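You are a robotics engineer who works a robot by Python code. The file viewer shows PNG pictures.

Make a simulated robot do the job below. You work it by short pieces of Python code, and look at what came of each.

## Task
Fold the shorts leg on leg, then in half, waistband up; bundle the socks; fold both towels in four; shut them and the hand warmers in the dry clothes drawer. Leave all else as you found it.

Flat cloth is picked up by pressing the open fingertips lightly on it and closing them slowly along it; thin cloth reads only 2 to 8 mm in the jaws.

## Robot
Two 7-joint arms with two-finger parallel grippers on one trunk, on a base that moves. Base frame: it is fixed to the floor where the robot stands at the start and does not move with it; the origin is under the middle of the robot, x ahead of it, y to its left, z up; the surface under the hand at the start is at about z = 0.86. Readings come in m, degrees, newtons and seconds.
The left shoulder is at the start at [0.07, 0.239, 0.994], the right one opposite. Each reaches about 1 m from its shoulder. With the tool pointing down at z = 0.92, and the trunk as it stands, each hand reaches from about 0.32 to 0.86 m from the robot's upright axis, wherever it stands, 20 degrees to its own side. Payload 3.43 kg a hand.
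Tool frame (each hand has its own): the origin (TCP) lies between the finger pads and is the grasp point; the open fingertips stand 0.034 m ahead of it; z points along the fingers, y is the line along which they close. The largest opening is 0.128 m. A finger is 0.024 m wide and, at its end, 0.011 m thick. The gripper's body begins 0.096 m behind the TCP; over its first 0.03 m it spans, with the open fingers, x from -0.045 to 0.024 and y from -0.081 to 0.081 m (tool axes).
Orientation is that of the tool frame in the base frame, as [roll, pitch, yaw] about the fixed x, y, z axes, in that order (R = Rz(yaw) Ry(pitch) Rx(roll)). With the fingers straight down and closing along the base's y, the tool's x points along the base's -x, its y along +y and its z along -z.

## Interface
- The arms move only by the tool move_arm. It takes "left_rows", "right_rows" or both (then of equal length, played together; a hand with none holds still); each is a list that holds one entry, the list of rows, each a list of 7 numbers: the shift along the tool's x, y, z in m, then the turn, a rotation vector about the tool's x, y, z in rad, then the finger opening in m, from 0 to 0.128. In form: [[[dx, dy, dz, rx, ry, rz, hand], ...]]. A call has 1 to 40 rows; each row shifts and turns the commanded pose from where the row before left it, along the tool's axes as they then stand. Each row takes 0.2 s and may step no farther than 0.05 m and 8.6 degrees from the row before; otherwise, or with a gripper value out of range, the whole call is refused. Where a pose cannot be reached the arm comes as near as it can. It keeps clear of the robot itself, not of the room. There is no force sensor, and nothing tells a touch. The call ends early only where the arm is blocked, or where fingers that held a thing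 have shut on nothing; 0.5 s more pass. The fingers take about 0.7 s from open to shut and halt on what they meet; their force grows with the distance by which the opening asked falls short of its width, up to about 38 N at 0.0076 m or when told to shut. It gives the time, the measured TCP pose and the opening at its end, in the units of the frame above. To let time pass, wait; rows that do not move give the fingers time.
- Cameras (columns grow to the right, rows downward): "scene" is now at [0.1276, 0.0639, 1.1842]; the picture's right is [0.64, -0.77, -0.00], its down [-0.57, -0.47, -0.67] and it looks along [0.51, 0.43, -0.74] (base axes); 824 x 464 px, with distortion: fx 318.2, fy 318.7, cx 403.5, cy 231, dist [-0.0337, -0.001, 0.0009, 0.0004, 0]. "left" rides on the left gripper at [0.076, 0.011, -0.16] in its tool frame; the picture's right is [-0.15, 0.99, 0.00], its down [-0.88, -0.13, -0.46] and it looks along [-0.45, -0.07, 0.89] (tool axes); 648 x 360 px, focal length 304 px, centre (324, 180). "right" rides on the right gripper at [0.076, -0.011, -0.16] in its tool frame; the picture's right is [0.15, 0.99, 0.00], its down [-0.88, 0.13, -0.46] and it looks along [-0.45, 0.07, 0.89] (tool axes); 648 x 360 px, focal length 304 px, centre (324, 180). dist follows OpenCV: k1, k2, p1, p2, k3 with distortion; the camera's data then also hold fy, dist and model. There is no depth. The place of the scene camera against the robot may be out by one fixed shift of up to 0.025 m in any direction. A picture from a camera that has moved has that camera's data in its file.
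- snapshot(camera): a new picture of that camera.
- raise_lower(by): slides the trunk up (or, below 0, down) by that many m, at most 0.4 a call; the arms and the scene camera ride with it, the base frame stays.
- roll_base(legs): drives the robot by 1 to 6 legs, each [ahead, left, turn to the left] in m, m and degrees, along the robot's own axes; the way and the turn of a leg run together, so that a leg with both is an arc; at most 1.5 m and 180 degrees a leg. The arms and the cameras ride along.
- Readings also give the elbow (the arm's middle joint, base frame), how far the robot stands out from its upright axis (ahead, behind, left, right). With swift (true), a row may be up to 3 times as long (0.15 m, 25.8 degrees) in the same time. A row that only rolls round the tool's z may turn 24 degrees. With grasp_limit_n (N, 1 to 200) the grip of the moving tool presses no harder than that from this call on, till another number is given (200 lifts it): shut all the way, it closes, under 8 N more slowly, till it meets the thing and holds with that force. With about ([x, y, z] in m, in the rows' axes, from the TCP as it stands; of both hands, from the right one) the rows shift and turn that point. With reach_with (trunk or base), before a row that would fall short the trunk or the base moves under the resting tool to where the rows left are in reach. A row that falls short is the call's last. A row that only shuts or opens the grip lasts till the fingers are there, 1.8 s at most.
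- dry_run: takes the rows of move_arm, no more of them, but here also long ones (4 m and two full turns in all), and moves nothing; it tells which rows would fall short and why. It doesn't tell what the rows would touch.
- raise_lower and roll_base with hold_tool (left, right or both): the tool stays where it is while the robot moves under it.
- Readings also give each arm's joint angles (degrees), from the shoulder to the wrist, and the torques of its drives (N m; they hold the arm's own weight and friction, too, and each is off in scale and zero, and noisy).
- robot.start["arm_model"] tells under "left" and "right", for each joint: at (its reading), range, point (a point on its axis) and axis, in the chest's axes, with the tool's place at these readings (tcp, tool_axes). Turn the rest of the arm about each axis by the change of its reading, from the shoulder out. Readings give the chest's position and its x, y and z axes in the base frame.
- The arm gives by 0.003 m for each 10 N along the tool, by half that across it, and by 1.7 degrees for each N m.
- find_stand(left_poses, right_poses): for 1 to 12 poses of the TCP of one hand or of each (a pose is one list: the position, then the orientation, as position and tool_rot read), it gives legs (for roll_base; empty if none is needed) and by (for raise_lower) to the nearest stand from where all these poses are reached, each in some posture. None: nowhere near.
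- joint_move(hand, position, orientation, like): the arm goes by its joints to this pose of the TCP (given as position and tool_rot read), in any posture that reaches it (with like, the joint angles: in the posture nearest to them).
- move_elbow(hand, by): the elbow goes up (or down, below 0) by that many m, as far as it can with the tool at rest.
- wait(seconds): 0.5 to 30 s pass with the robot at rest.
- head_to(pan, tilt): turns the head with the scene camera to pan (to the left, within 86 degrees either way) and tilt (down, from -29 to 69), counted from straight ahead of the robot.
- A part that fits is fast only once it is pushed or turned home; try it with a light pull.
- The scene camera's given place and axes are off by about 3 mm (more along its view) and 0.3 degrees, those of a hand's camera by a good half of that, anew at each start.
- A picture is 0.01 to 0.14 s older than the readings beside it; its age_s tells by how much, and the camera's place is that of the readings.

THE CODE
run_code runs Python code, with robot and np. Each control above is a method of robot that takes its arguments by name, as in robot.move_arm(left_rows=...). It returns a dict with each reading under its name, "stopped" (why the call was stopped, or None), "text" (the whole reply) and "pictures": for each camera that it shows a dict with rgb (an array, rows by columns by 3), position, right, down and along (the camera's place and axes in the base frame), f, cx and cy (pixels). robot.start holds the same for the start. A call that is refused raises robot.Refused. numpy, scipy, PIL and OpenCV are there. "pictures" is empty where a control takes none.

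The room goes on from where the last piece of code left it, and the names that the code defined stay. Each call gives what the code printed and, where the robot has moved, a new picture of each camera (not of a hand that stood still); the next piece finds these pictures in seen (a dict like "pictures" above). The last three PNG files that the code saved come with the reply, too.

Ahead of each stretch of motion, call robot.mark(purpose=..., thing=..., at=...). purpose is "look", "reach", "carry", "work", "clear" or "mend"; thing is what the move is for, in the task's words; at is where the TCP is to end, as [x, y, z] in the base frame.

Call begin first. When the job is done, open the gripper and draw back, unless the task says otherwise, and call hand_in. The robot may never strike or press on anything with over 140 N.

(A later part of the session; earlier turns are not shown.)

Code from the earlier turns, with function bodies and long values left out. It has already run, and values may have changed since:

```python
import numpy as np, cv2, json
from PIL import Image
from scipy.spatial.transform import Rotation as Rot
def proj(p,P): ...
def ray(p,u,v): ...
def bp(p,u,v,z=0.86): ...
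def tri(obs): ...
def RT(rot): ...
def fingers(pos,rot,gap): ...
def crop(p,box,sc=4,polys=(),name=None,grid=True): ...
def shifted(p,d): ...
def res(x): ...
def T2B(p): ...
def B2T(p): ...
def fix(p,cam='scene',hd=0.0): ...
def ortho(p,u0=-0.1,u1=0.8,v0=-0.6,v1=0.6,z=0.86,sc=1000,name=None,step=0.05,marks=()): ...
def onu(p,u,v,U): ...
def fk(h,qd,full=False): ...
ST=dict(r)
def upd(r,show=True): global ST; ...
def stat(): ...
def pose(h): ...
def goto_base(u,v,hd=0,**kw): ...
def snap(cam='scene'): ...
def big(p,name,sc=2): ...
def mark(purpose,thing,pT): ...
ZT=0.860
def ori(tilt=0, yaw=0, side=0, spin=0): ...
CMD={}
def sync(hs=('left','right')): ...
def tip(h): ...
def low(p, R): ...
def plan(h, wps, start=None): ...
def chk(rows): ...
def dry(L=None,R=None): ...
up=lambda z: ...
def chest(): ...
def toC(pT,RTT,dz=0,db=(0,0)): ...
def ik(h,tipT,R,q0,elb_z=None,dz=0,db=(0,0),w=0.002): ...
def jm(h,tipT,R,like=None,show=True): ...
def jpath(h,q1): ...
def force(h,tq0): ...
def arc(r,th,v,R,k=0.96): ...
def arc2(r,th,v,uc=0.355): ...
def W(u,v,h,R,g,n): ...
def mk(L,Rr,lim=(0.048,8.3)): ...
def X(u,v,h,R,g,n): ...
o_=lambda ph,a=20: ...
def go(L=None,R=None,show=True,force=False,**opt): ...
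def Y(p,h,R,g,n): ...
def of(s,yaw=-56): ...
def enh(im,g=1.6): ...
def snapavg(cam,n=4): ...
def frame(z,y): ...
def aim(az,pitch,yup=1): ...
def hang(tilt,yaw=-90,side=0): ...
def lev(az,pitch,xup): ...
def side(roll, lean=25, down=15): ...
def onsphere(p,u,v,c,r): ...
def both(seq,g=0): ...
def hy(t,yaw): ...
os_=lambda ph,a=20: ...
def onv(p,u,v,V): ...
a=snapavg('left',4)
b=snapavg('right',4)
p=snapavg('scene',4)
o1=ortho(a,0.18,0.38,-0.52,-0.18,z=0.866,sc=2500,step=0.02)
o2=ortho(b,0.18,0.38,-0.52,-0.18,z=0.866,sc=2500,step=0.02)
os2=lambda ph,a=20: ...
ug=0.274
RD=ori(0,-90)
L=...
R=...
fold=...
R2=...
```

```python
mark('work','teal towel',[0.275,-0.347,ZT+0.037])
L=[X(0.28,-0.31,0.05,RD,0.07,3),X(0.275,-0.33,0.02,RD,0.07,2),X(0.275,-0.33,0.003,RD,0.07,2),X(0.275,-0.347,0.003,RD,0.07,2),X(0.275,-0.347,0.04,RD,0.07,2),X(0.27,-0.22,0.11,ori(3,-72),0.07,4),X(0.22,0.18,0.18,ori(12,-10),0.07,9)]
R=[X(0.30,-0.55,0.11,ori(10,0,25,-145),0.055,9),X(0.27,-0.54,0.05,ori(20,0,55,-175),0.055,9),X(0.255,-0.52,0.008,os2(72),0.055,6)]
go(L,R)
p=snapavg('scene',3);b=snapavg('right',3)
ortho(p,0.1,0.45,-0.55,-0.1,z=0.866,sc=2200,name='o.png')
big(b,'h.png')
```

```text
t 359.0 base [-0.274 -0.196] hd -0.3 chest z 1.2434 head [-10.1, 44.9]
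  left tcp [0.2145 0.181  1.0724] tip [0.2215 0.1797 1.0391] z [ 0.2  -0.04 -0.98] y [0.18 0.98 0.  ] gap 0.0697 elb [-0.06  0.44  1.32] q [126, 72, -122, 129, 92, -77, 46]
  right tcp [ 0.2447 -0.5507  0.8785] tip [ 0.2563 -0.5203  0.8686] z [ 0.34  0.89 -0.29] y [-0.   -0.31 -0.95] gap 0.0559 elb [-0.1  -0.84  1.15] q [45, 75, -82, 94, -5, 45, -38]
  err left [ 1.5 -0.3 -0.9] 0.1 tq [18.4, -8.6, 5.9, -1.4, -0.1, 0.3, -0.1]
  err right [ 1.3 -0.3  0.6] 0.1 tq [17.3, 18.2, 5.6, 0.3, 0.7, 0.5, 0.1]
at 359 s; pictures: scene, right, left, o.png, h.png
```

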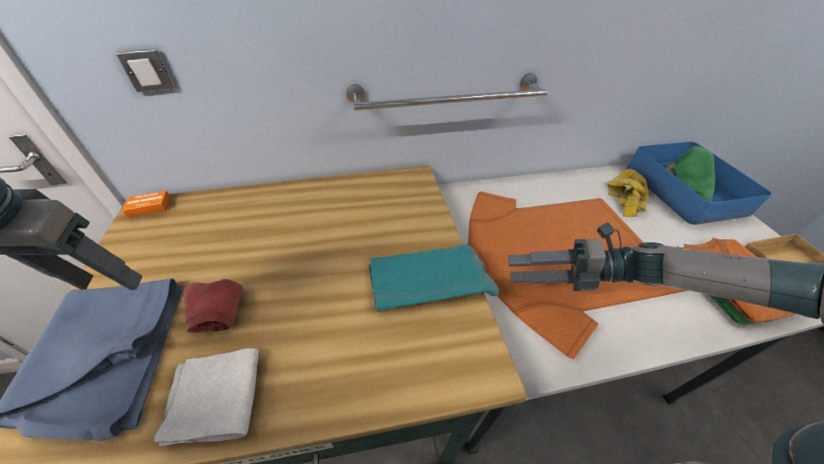

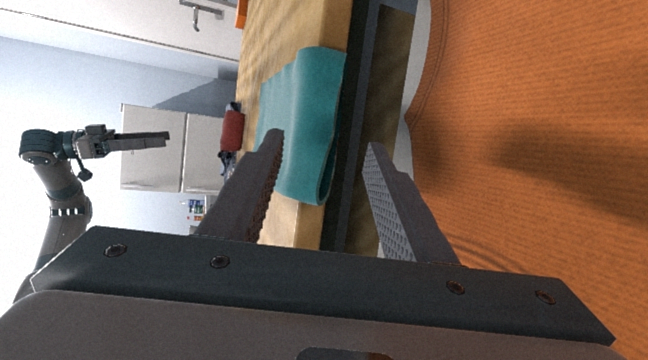

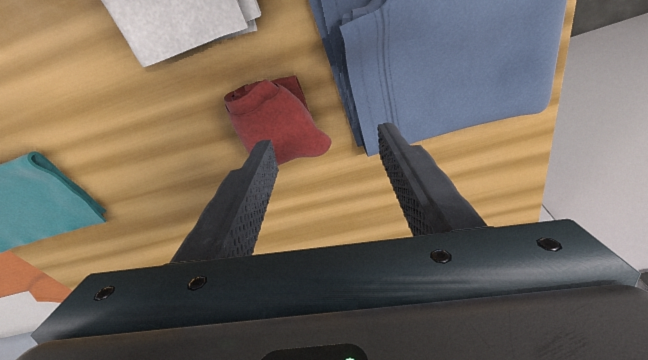

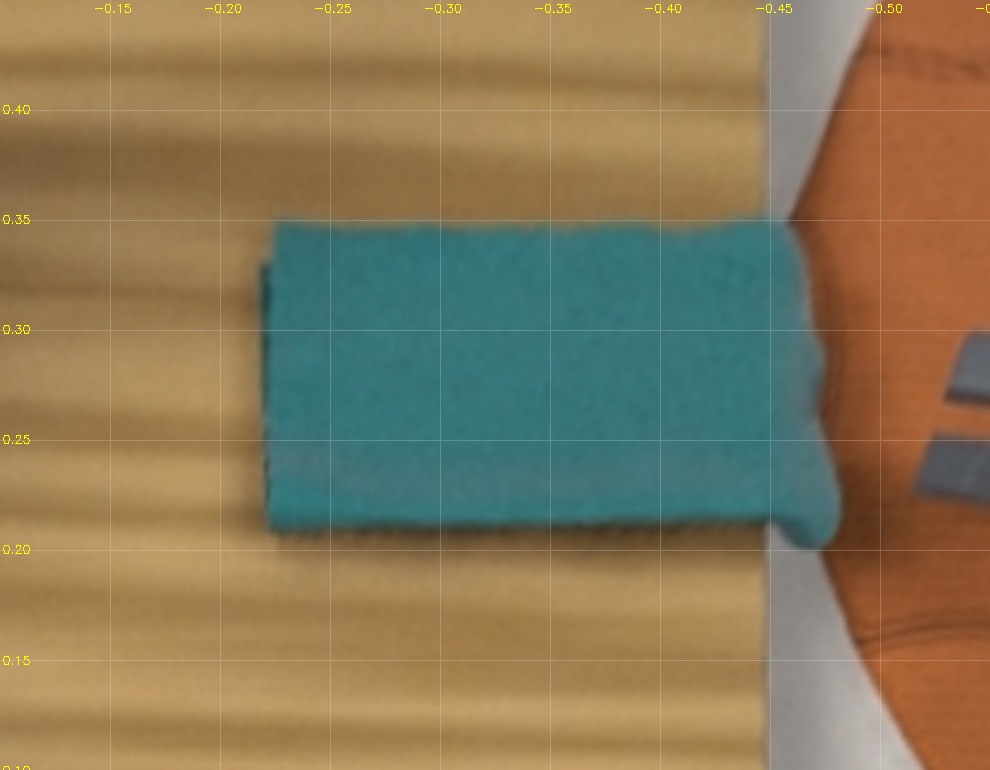

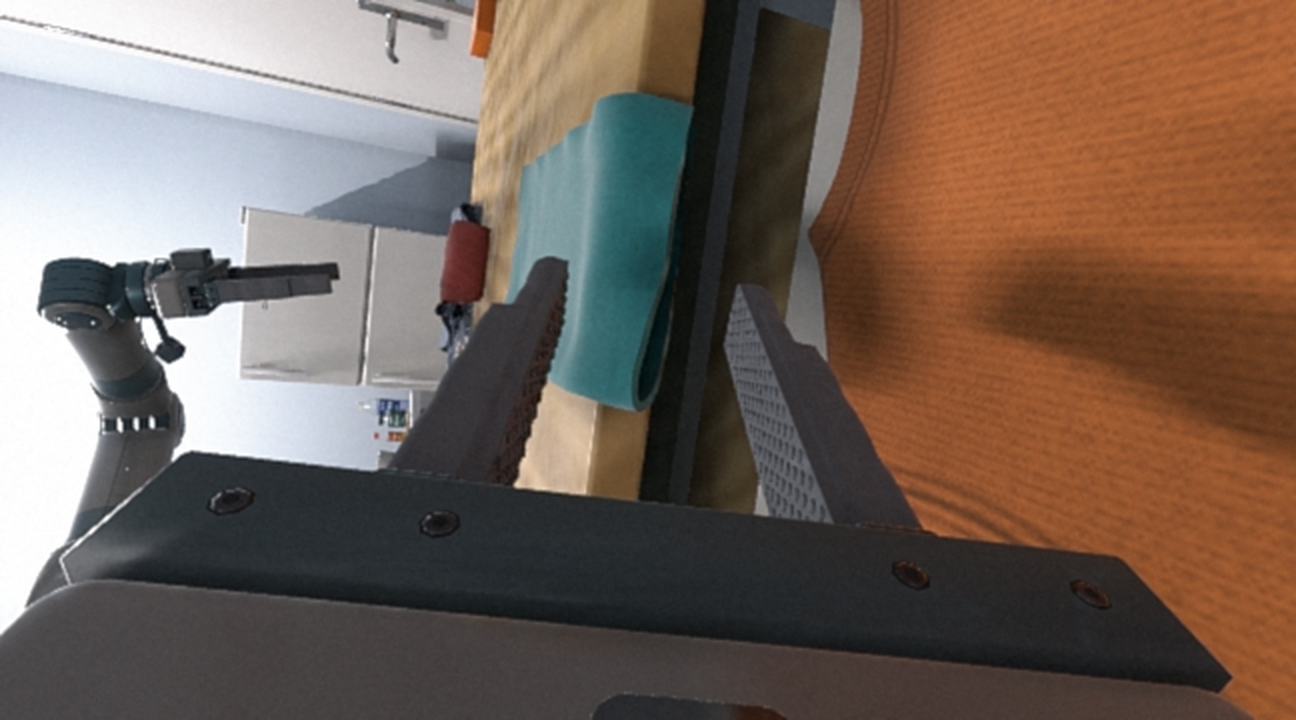

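```python
for px in [(692,106),(684,170),(675,240),(668,280),(678,270),(662,350),(640,408)]:
    print(px,[np.round(onv(b,px[0]/2,px[1]/2,V),3).tolist() for V in(-0.455,-0.465,-0.475)])
for px in [(640,60),(703,60),(592,450),(642,450)]:
    print(px,np.round(onv(b,px[0]/2,px[1]/2,-0.447),3))
crop(b,(260,30,380,220),5,name='c.png')
```

```text
(692, 106) [[0.342, -0.455, 0.835], [0.339, -0.465, 0.839], [0.336, -0.475, 0.843]]
(684, 170) [[0.314, -0.455, 0.835], [0.312, -0.465, 0.839], [0.31, -0.475, 0.843]]
(675, 240) [[0.283, -0.455, 0.834], [0.282, -0.465, 0.838], [0.282, -0.475, 0.843]]
(668, 280) [[0.265, -0.455, 0.835], [0.265, -0.465, 0.839], [0.265, -0.475, 0.843]]
(678, 270) [[0.27, -0.455, 0.831], [0.27, -0.465, 0.835], [0.269, -0.475, 0.839]]
(662, 350) [[0.232, -0.455, 0.833], [0.234, -0.465, 0.837], [0.235, -0.475, 0.841]]
(640, 408) [[0.204, -0.455, 0.84], [0.206, -0.465, 0.844], [0.209, -0.475, 0.848]]
(640, 60) [ 0.358 -0.447  0.859]
(703, 60) [ 0.365 -0.447  0.83 ]
(592, 450) [ 0.181 -0.447  0.858]
(642, 450) [ 0.182 -0.447  0.833]
at 359 s; pictures: c.png
```

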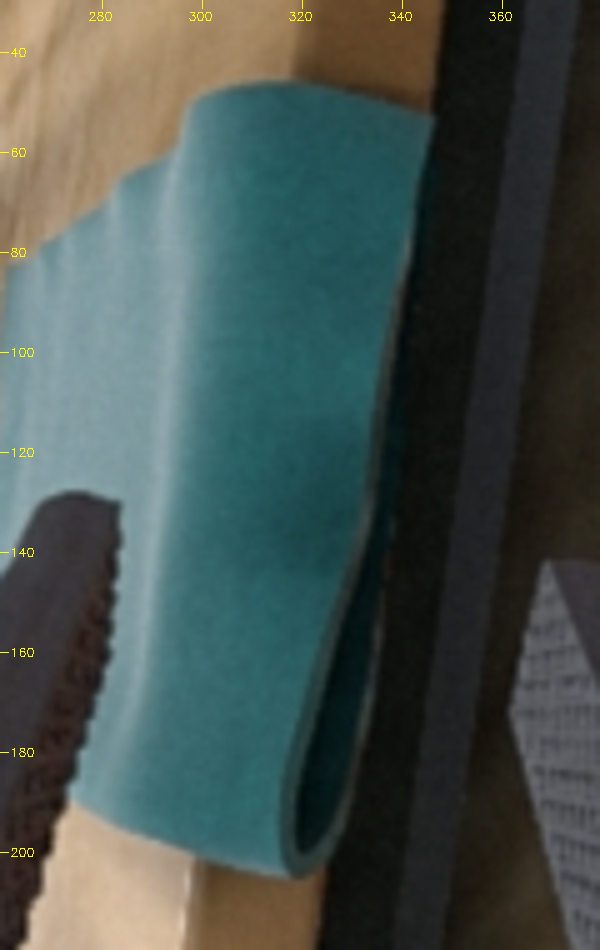

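```python
mark('reach','teal towel',[ug-0.012,-0.487,ZT+0.013])
Rg=os2(72)
go(None,[X(ug-0.012,-0.497,-0.003,Rg,0.07,2),X(ug,-0.447,-0.005,Rg,0.07,3),X(ug,-0.449,-0.002,Rg,0.05,1),X(ug,-0.452,0.0,Rg,0.03,1),X(ug,-0.455,0.002,Rg,0.014,1),X(ug,-0.457,0.003,Rg,0.0,1),X(ug,-0.457,0.003,Rg,0.0,2)])
b=snapavg('right',3);crop(b,(240,30,420,230),5,name='c.png')
p=snapavg('scene',3)
ortho(p,0.1,0.45,-0.55,-0.1,z=0.866,sc=2200,name='o.png')
```

```text
t 361.3 base [-0.274 -0.196] hd -0.3 chest z 1.244 head [-10.1, 44.9]
  left tcp [0.2146 0.1811 1.0723] tip [0.2215 0.1798 1.039 ] z [ 0.2  -0.04 -0.98] y [ 0.18  0.98 -0.  ] gap 0.0697 elb [-0.06  0.44  1.32] q [126, 72, -122, 129, 91, -77, 46]
  right tcp [ 0.2632 -0.4878  0.8739] tip [ 0.2747 -0.4574  0.8641] z [ 0.34  0.9  -0.29] y [-0.   -0.31 -0.95] gap 0.0062 elb [-0.07 -0.82  1.13] q [47, 70, -84, 98, -6, 36, -37]
  err right [ 0.8 -0.4  1. ] 0.3 tq [17.5, 16.0, 6.3, 0.9, 0.4, 0.4, 0.2]
at 361 s; pictures: scene, right, c.png, o.png
```

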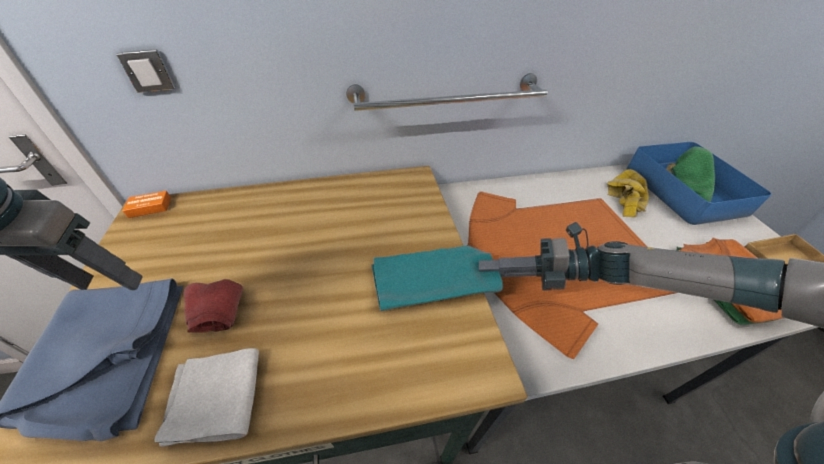

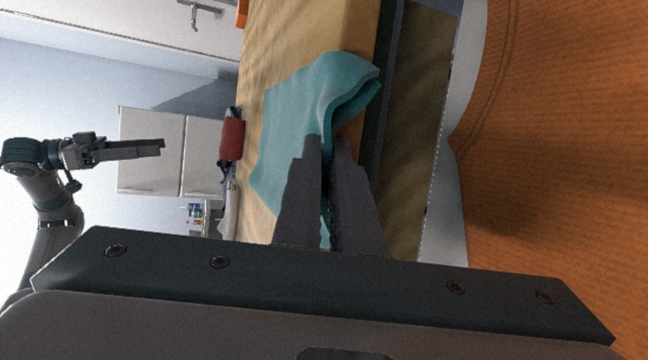

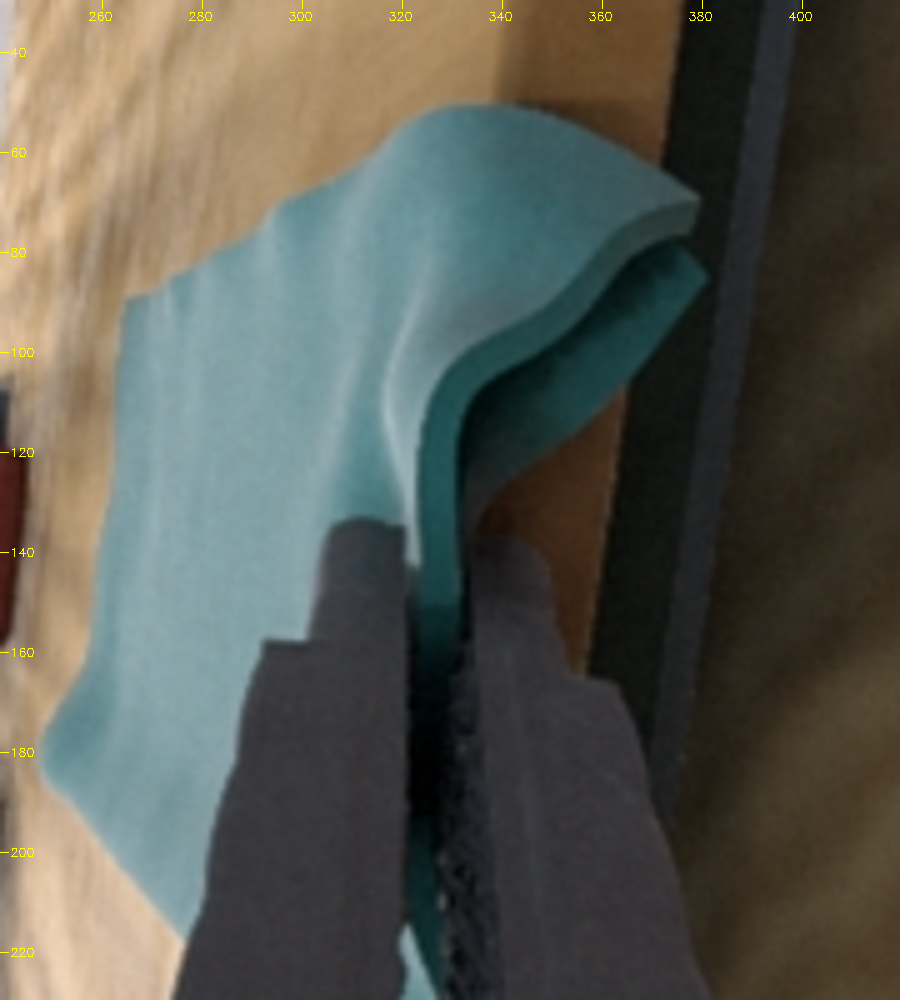

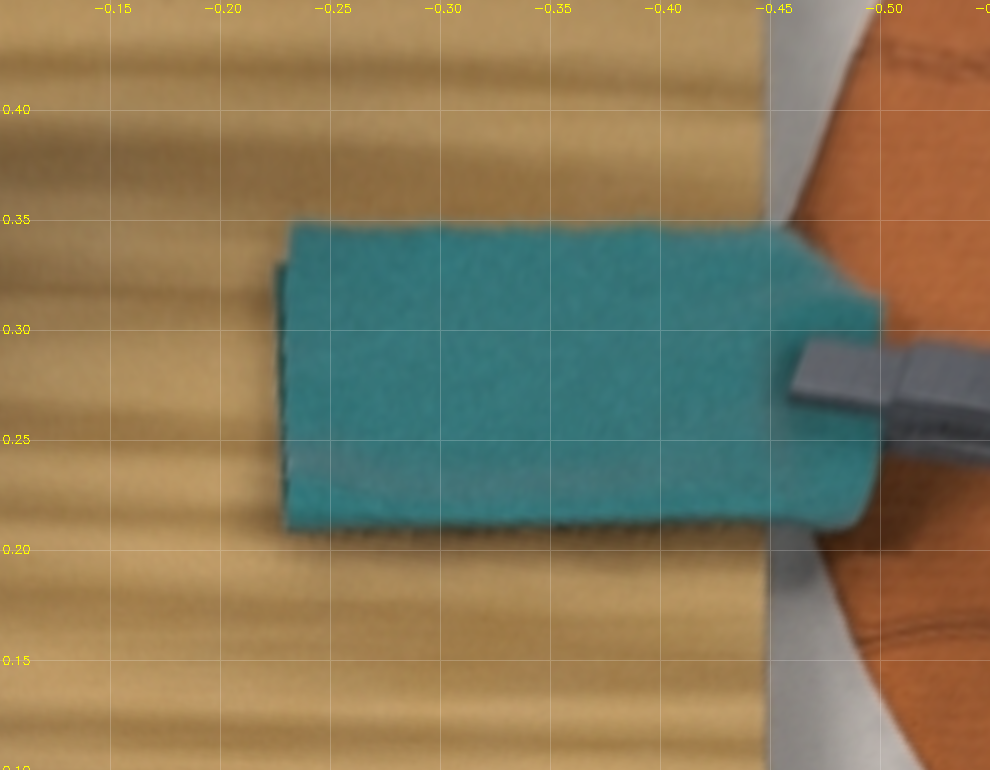

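```python
mark('work','teal towel',[ug-0.008,-0.24,ZT+0.05])
go(None,[X(ug,-0.43,0.052,os2(48),0,3),X(ug,-0.385,0.090,os2(15),0,4),X(ug,-0.35,0.096,os2(-2),0,3),X(ug,-0.305,0.072,os2(-22),0,3),X(ug,-0.262,0.030,os2(-44),0,3)])
b=snapavg('right',3);big(b,'h.png')
p=snapavg('scene',3)
ortho(p,0.1,0.45,-0.55,-0.1,z=0.866,sc=2200,name='o.png')
```

```text
t 366.0 base [-0.274 -0.196] hd -0.3 chest z 1.2441 head [-10.1, 44.9]
  left tcp [0.2144 0.1823 1.072 ] tip [0.2214 0.181  1.0387] z [ 0.2  -0.04 -0.98] y [ 0.18  0.98 -0.  ] gap 0.0697 elb [-0.06  0.44  1.32] q [126, 72, -122, 130, 91, -77, 46]
  right tcp [ 0.2632 -0.2402  0.9125] tip [ 0.275  -0.2622  0.8894] z [ 0.35 -0.65 -0.68] y [ 0.   -0.72  0.69] gap 0.0062 elb [ 0.22 -0.36  1.28] q [97, -7, -126, 101, -99, 99, 100]
  err right [ 0.8 -0.4 -0.5] 0.4 tq [31.5, 2.1, 5.6, -0.5, -0.2, 0.8, 0.0]
at 366 s; pictures: scene, right, h.png, o.png
```

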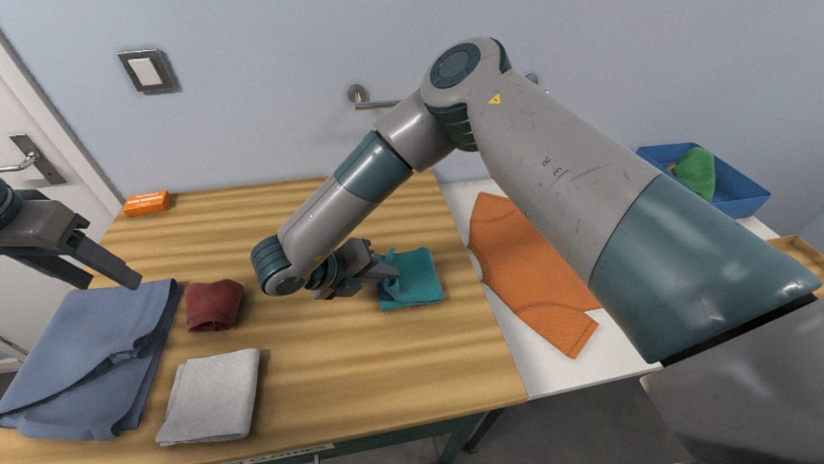

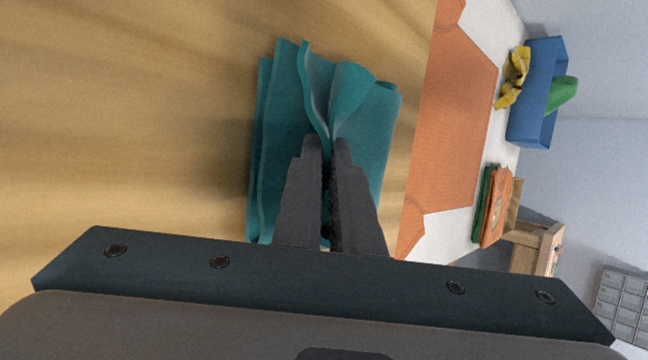

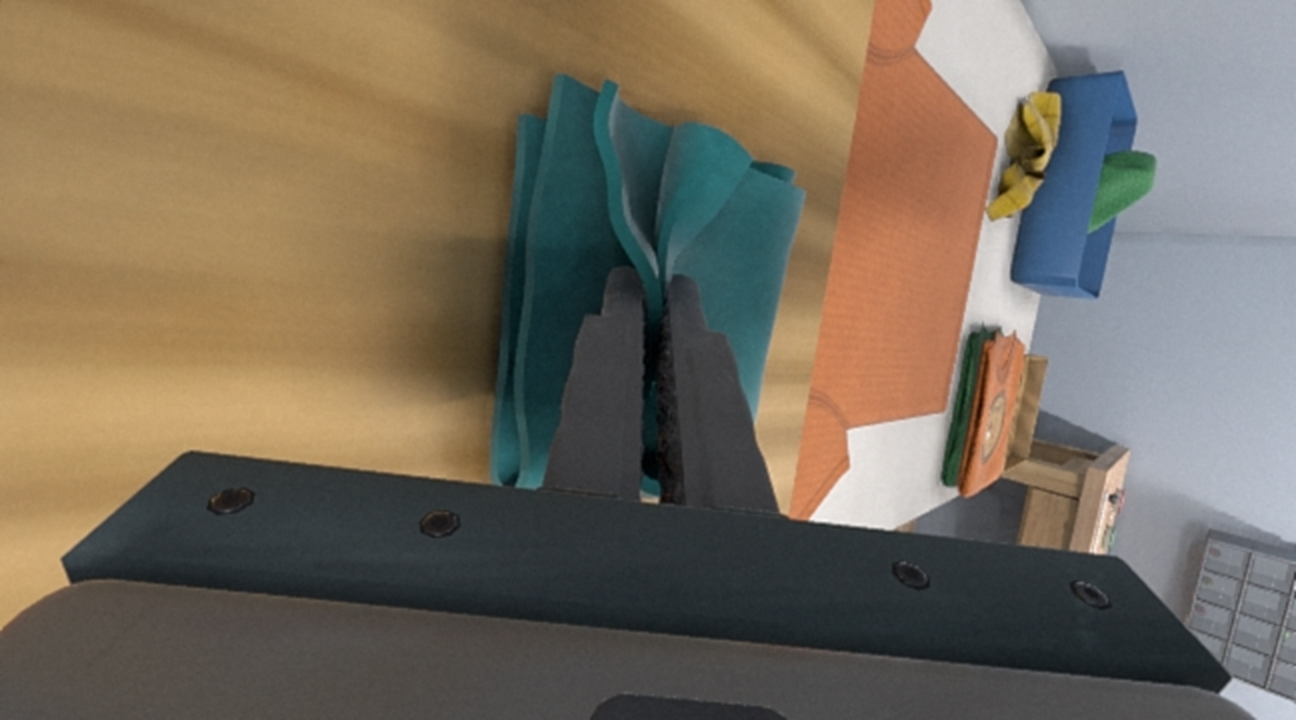

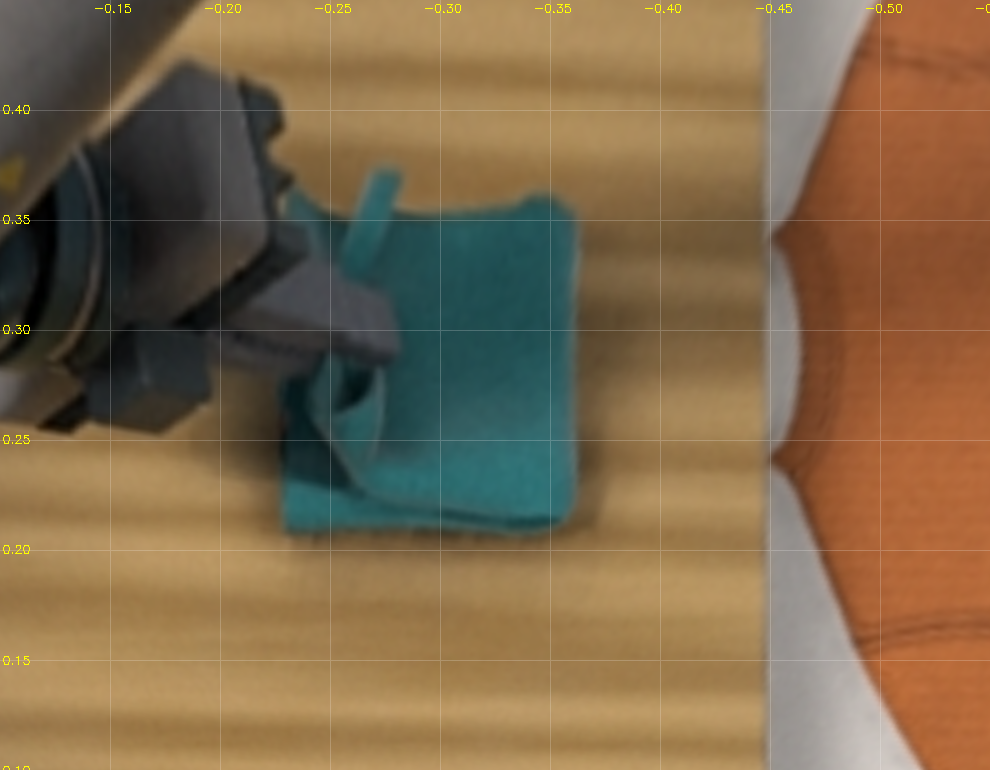

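```python
crop(b,(230,20,420,200),6,name='c.png')
crop(p,(360,235,460,320),10,name='c2.png')
a=snapavg('left',3);crop(a,(0,120,140,260),6,name='c3.png')
for px in [(520,116),(496,400),(558,76),(520,440)]:
    print(px,B2T(bp(b,px[0]/2,px[1]/2,0.865)).round(3))
```

```text
(520, 116) [ 0.325 -0.22   0.865]
(496, 400) [ 0.236 -0.223  0.865]
(558, 76) [ 0.341 -0.232  0.865]
(520, 440) [ 0.221 -0.234  0.865]
at 366 s; pictures: c.png, c2.png, c3.png
```

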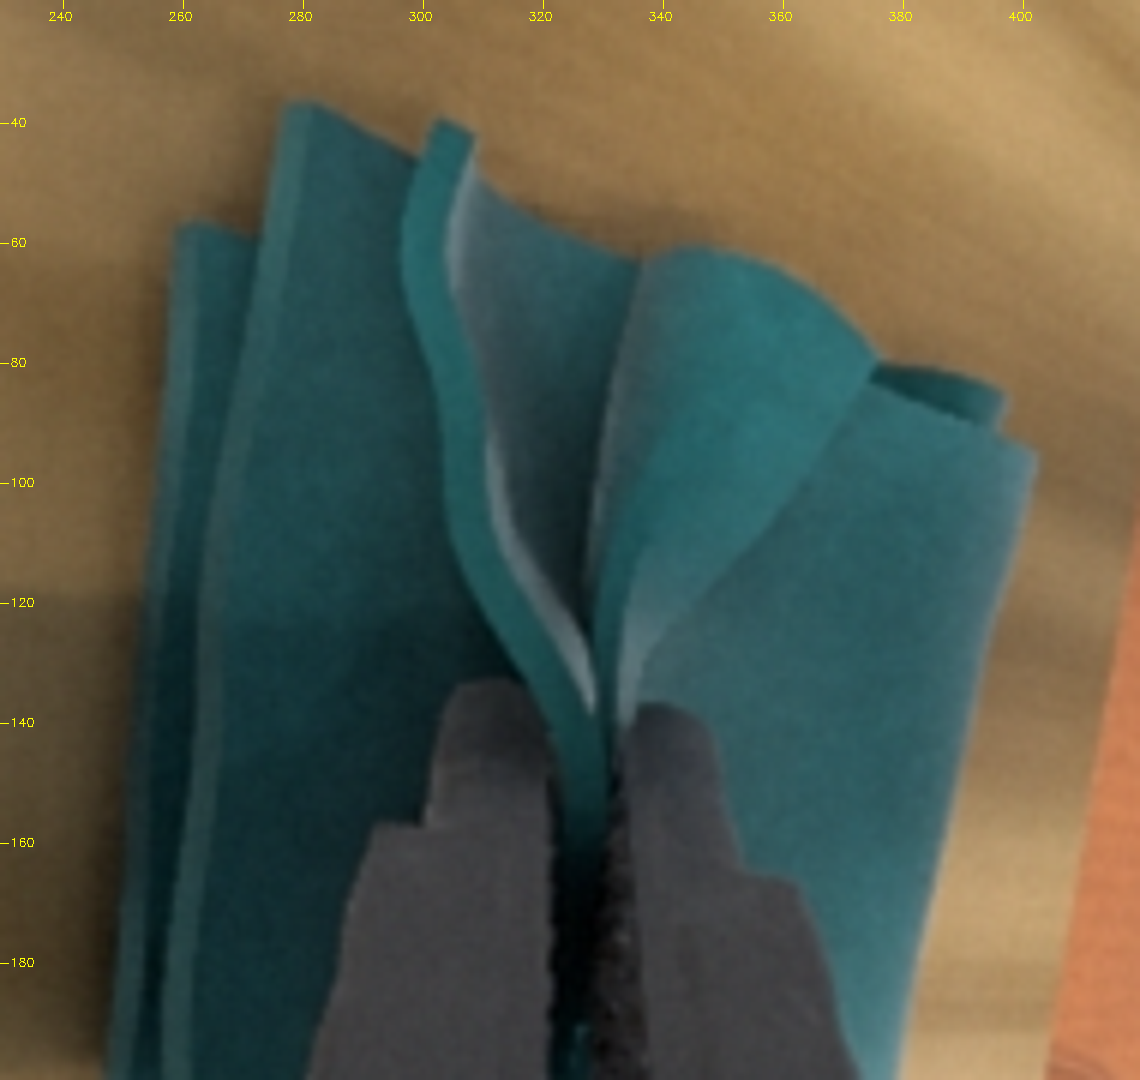

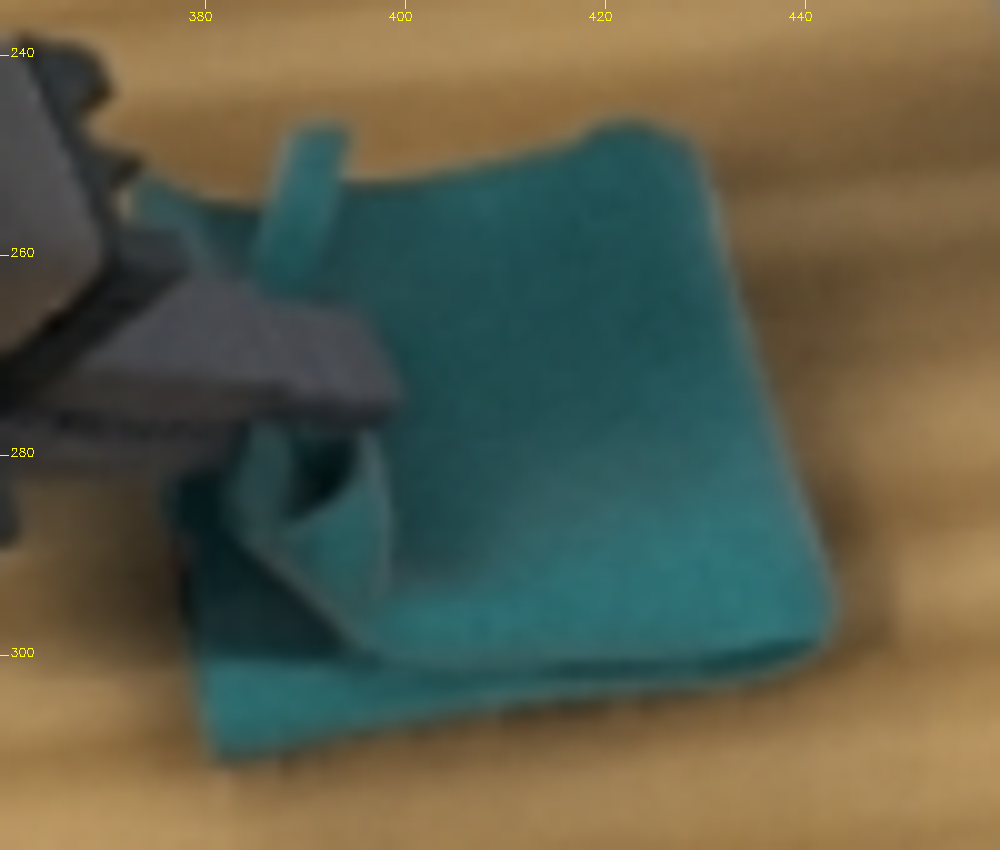

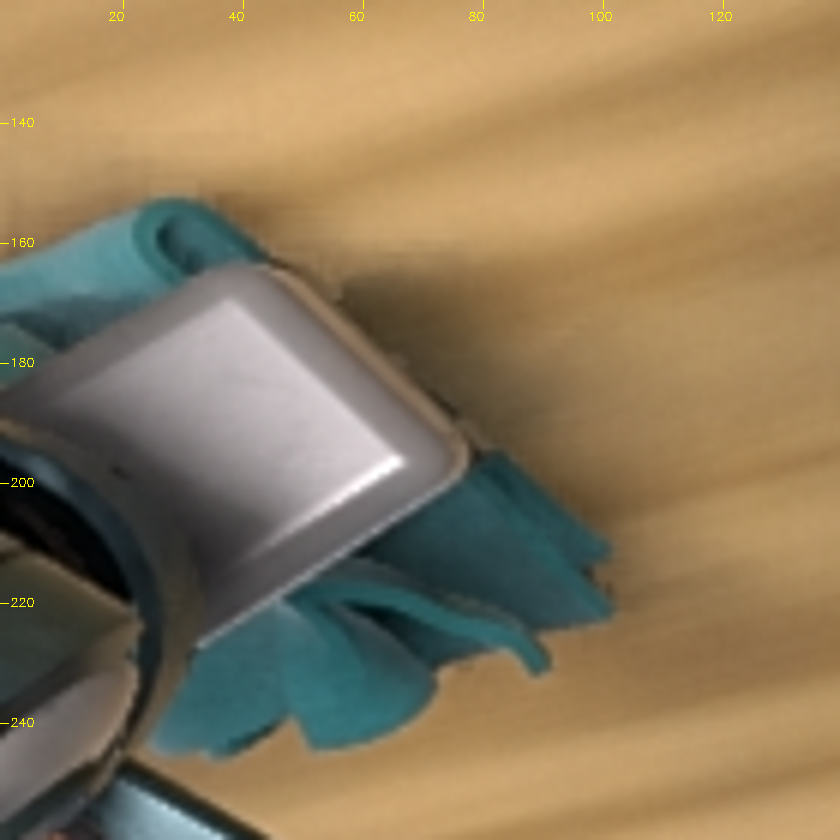

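```python
Rr=[X(ug-0.002,-0.258,0.028,os2(-62),0,3)]
try:
    go(None,Rr)
    b=snapavg('right',3);crop(b,(230,20,420,200),6,name='c.png')
    p=snapavg('scene',3);crop(p,(360,235,460,320),10,name='c2.png')
except Exception as e: print(e)
```

```text
t 367.0 base [-0.274 -0.196] hd -0.3 chest z 1.2441 head [-10.1, 44.9]
  left tcp [0.2147 0.1826 1.0719] tip [0.2216 0.1813 1.0386] z [ 0.2  -0.04 -0.98] y [ 0.18  0.98 -0.  ] gap 0.0697 elb [-0.06  0.44  1.33] q [126, 72, -122, 130, 91, -77, 46]
  right tcp [ 0.2615 -0.2297  0.9024] tip [ 0.273  -0.2579  0.8873] z [ 0.34 -0.83 -0.44] y [ 0.   -0.47  0.88] gap 0.0062 elb [ 0.2  -0.28  1.24] q [92, -17, -133, 88, -94, 109, 93]
  err right [ 1.1  0.1 -0.6] 0.3 tq [31.4, -0.2, 4.4, -1.8, 0.2, 1.2, 0.1]
at 367 s; pictures: scene, right, c.png, c2.png
```

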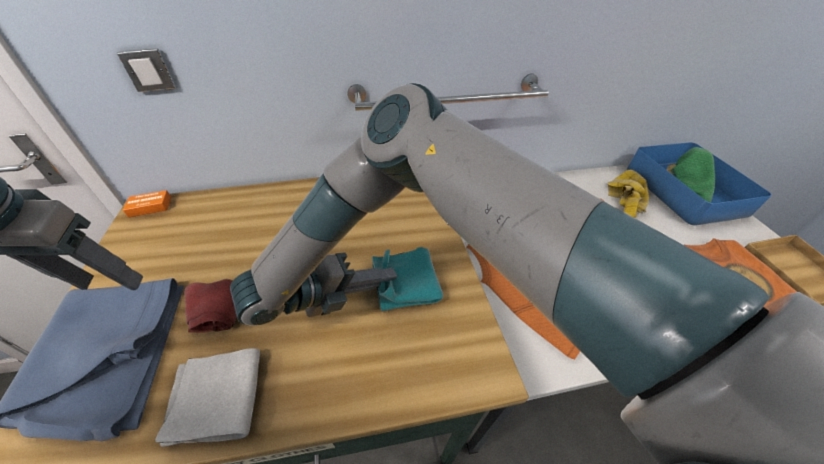

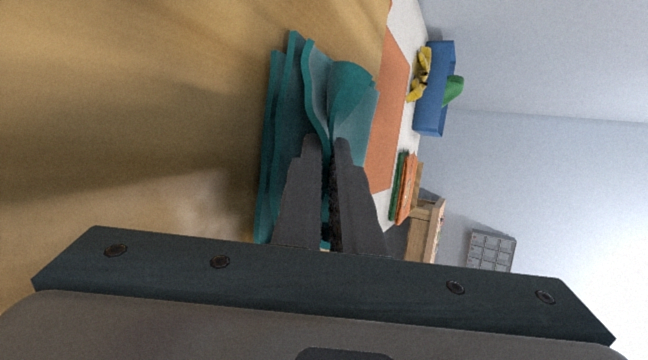

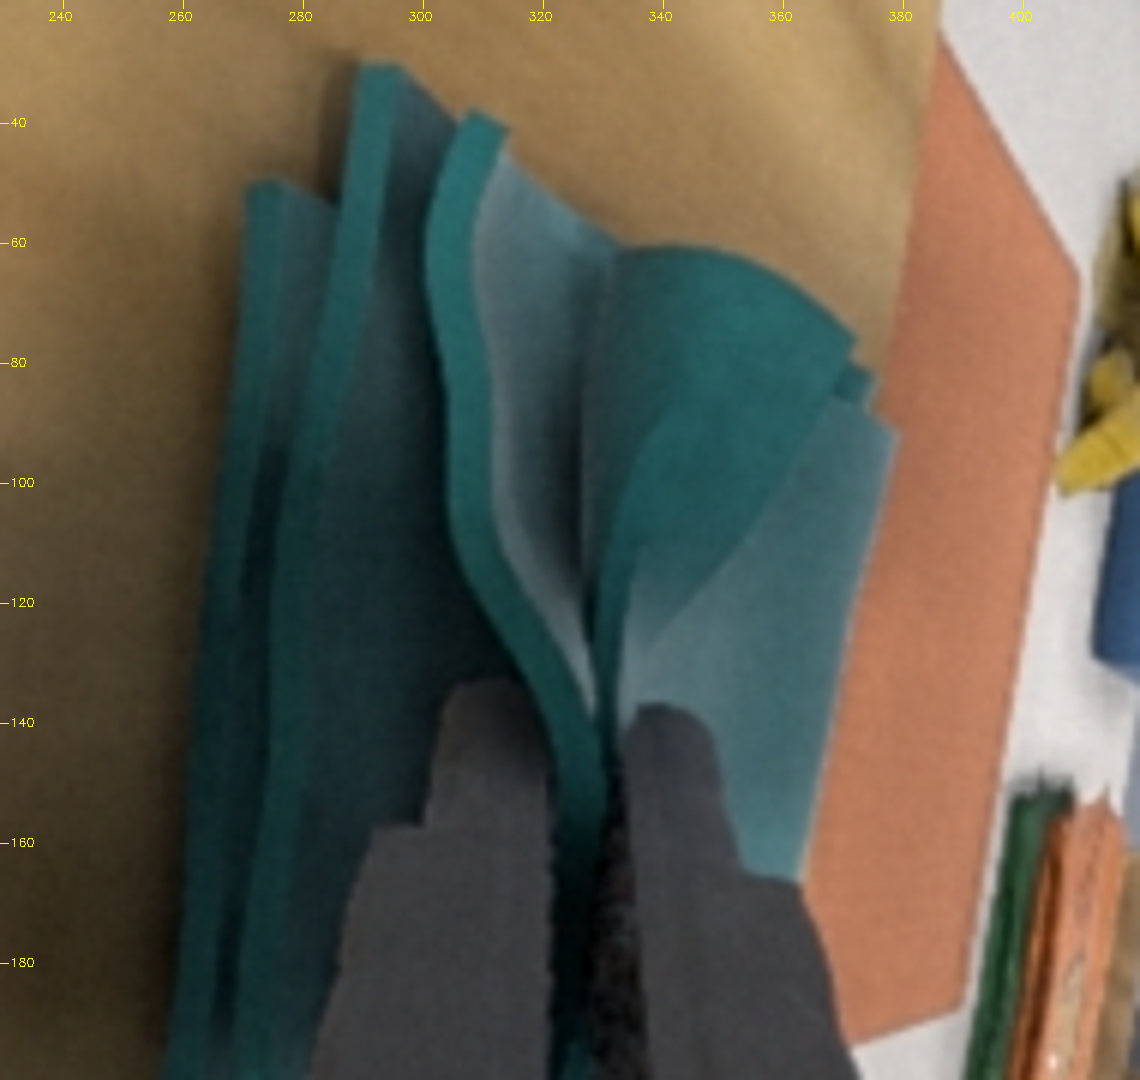

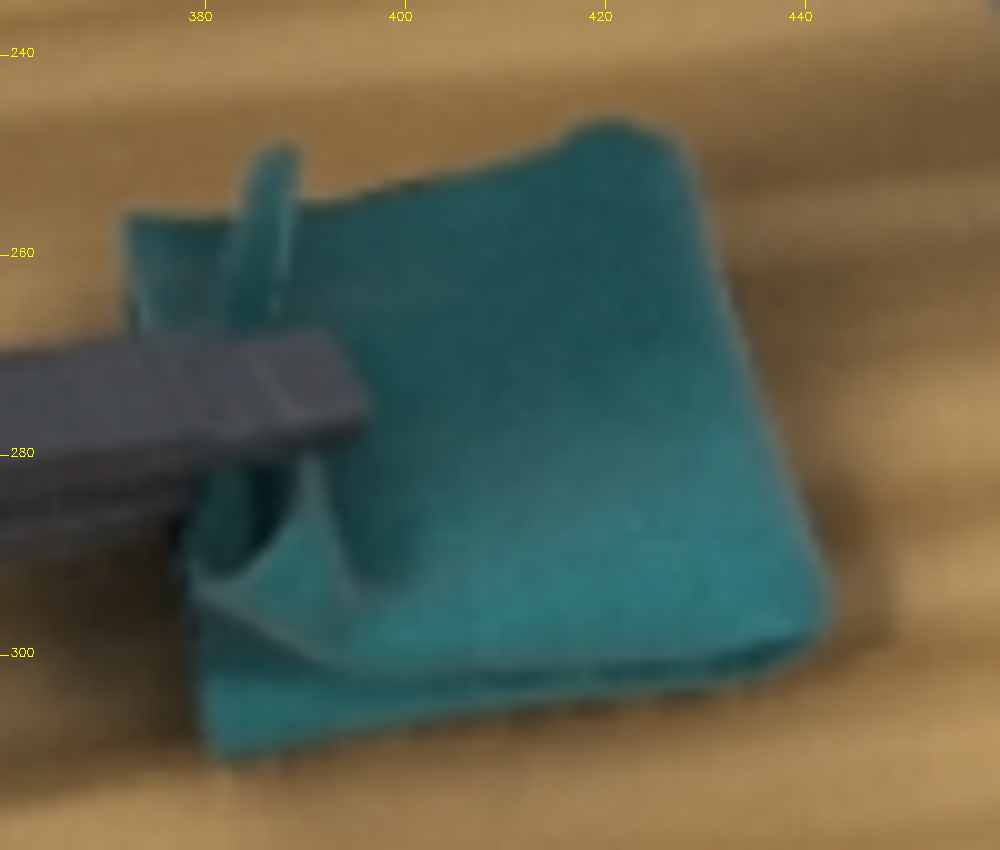

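```python
mark('clear','teal towel',[0.26,-0.19,ZT+0.12])
go(None,[X(ug-0.002,-0.257,0.028,os2(-60),0.016,2),X(ug-0.002,-0.232,0.027,os2(-54),0.016,2),X(ug-0.002,-0.205,0.027,os2(-48),0.016,2),X(ug,-0.20,0.06,os2(-34),0.03,2),X(ug,-0.23,0.10,os2(-12,14),0.05,3)])
b=snapavg('right',3);big(b,'h.png')
p=snapavg('scene',3);crop(p,(360,235,460,320),10,name='c2.png')
a=snapavg('left',3);crop(a,(0,120,140,260),6,name='c3.png')
```

```text
t 370.7 base [-0.274 -0.196] hd -0.3 chest z 1.2433 head [-10.1, 44.9]
  left tcp [0.2144 0.1827 1.0718] tip [0.2213 0.1814 1.0385] z [ 0.2  -0.04 -0.98] y [ 0.18  0.98 -0.  ] gap 0.0697 elb [-0.06  0.44  1.32] q [126, 72, -122, 130, 92, -77, 46]
  right tcp [ 0.2665 -0.2247  0.9923] tip [ 0.2746 -0.2316  0.96  ] z [ 0.24 -0.2  -0.95] y [-0.   -0.98  0.21] gap 0.0499 elb [ 0.21 -0.5   1.33] q [103, 13, -109, 113, -96, 84, 98]
  err right [ 0.7 -1.6  0. ] 0.3 tq [32.6, 1.8, 6.5, -1.2, -0.2, 0.2, 0.1]
at 371 s; pictures: scene, right, h.png, c2.png, c3.png
```

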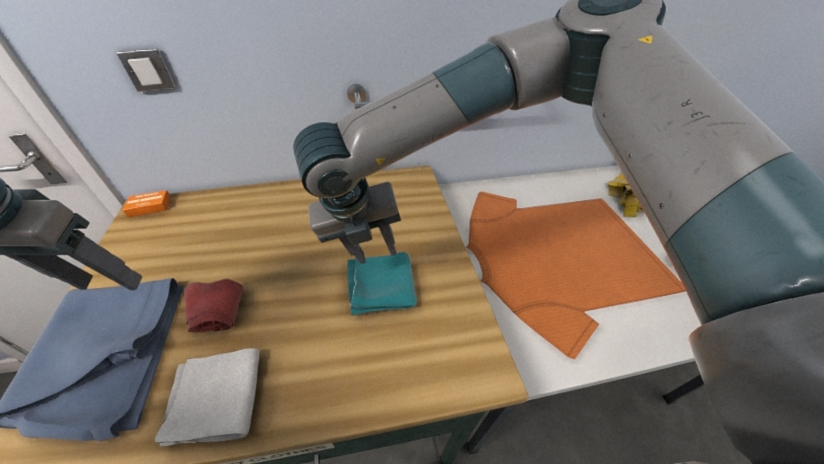

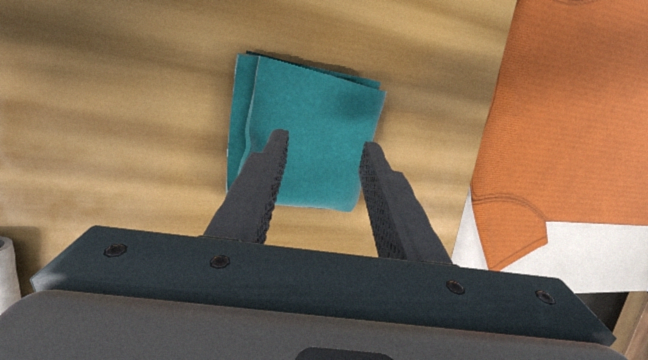

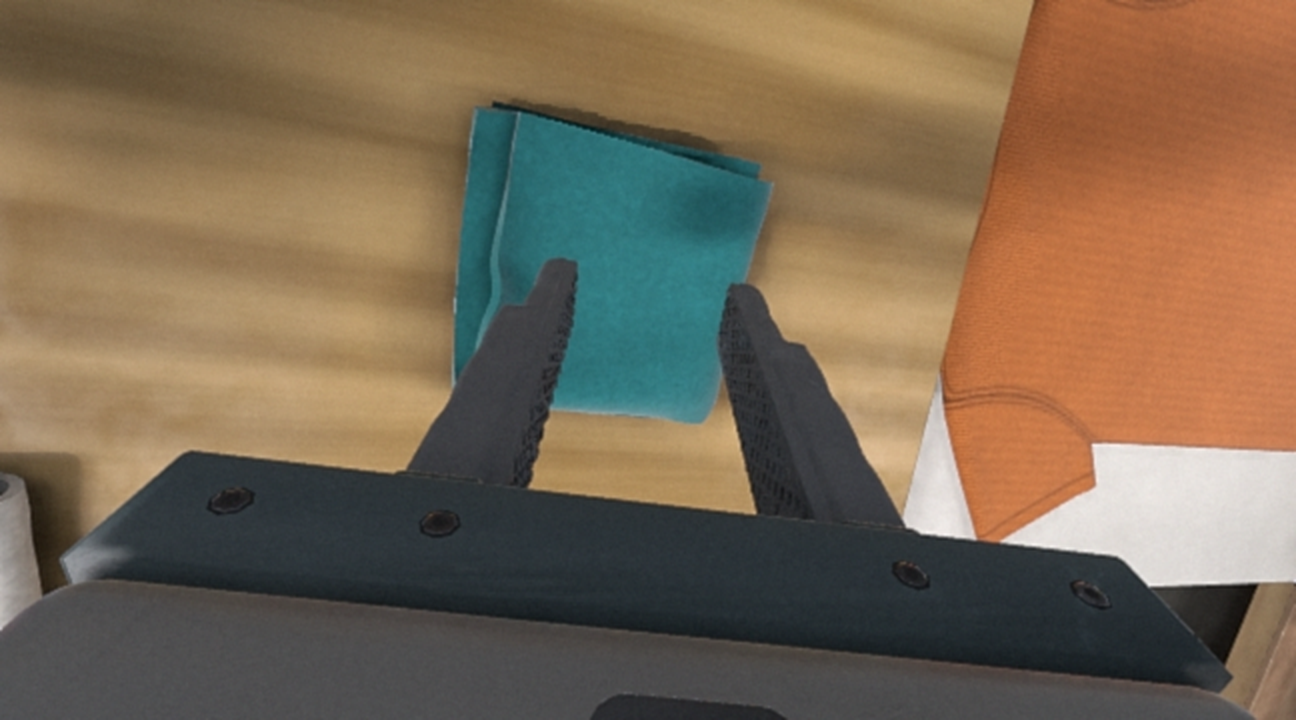

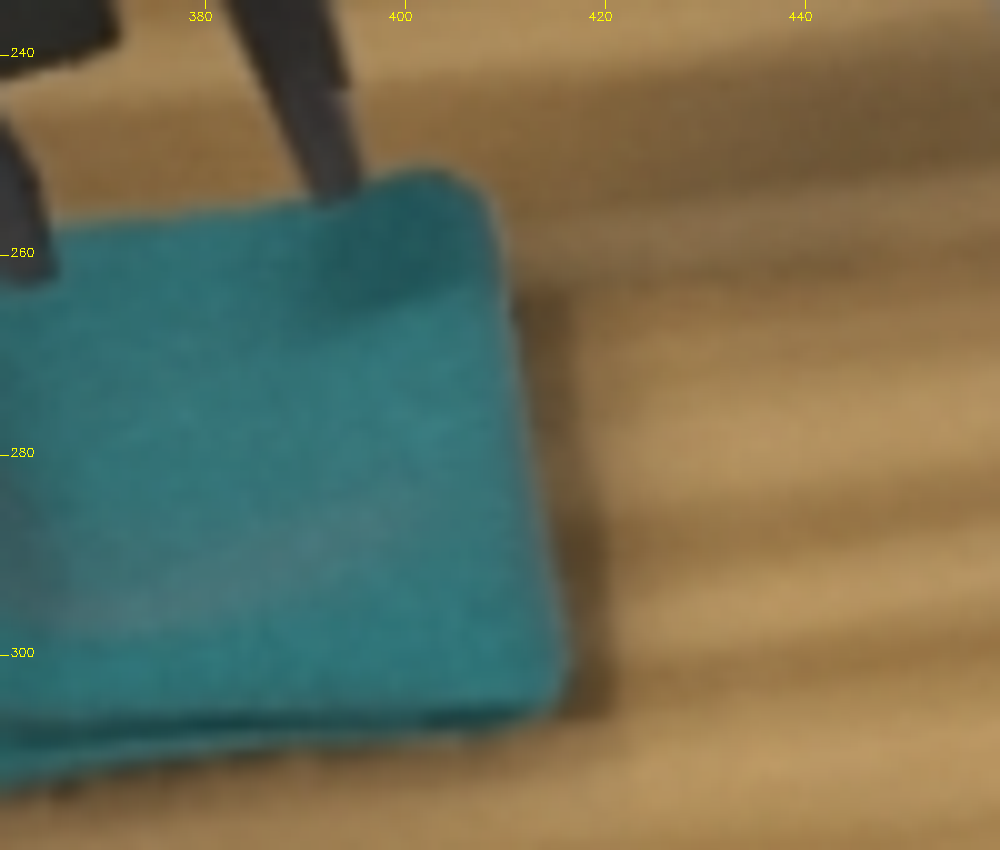

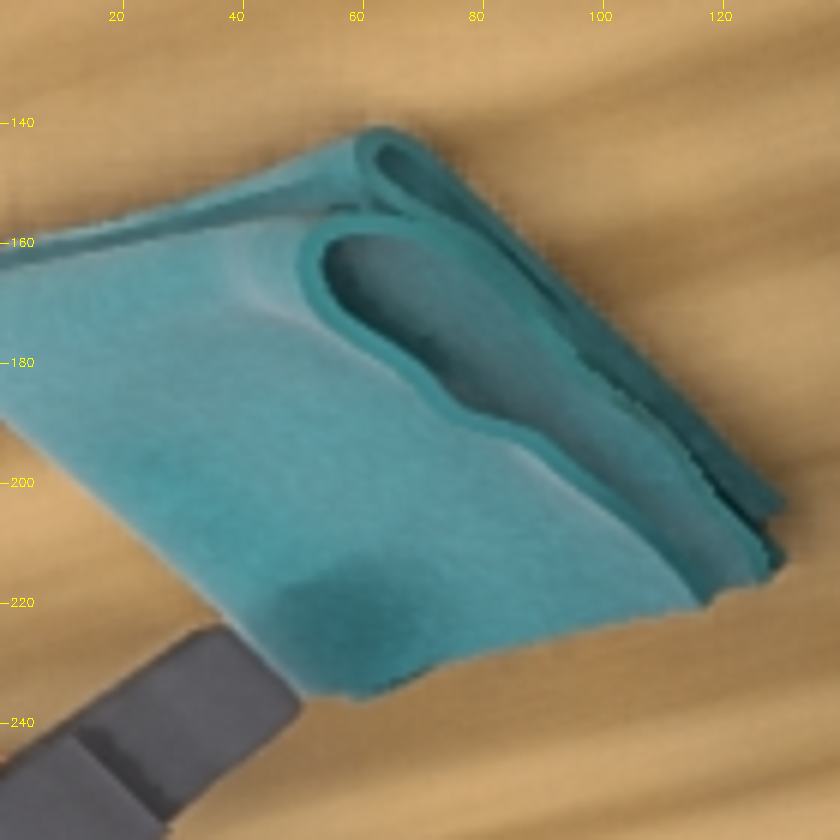

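```python
ortho(b,0.15,0.40,-0.36,-0.12,z=0.875,sc=3000,step=0.02,name='o1.png')
p=snapavg('scene',4)
ortho(p,-0.03,0.45,-0.36,0.5,z=0.872,sc=1600,name='o.png')
ortho(a,0.0,0.45,-0.05,0.5,z=0.872,sc=2000,name='o2.png')
print(ST['text'])
```

```text
time_s: 370.7
left_position: [0.4542, 0.5742, 1.0718]
left_tool_rot: [-179.9, 12.0, -168.3]
left_finger_gap: 0.0697
left_joint angles: [126.2, 71.8, -121.6, 129.5, 91.5, -77.1, 45.7]
left_joint torques: [19.61, -8.14, 6.31, -1.36, 0.03, 0.12, -0.08]
left_elbow: [0.102, 0.715, 1.324]
right_position: [0.6539, 0.2153, 0.9923]
right_tool_rot: [167.6, -13.4, 24.7]
right_finger_gap: 0.0499
right_joint angles: [103.2, 12.7, -109.4, 113.1, -96.5, 83.8, 98.3]
right_joint torques: [32.6, 1.77, 6.52, -1.24, -0.15, 0.15, 0.11]
right_elbow: [0.705, -0.059, 1.33]
right joints allow a turn about the tool's z of: [70.0, -270.0]
trunk travel left (down, up): [-0.725, 0.215]
robot x, y, heading: [0.1417, 0.041, 21.5]
stands out: [0.6, 0.3, 0.72, 0.37]
chest position: [0.1447, 0.0489, 1.2433]
chest axes: [[0.9304, 0.3665, -0.0036], [-0.3665, 0.9304, -0.0018], [0.0026, 0.003, 1.0]]
head pan, tilt: [-10.1, 44.9]
at 371 s; pictures: o1.png, o.png, o2.png
```

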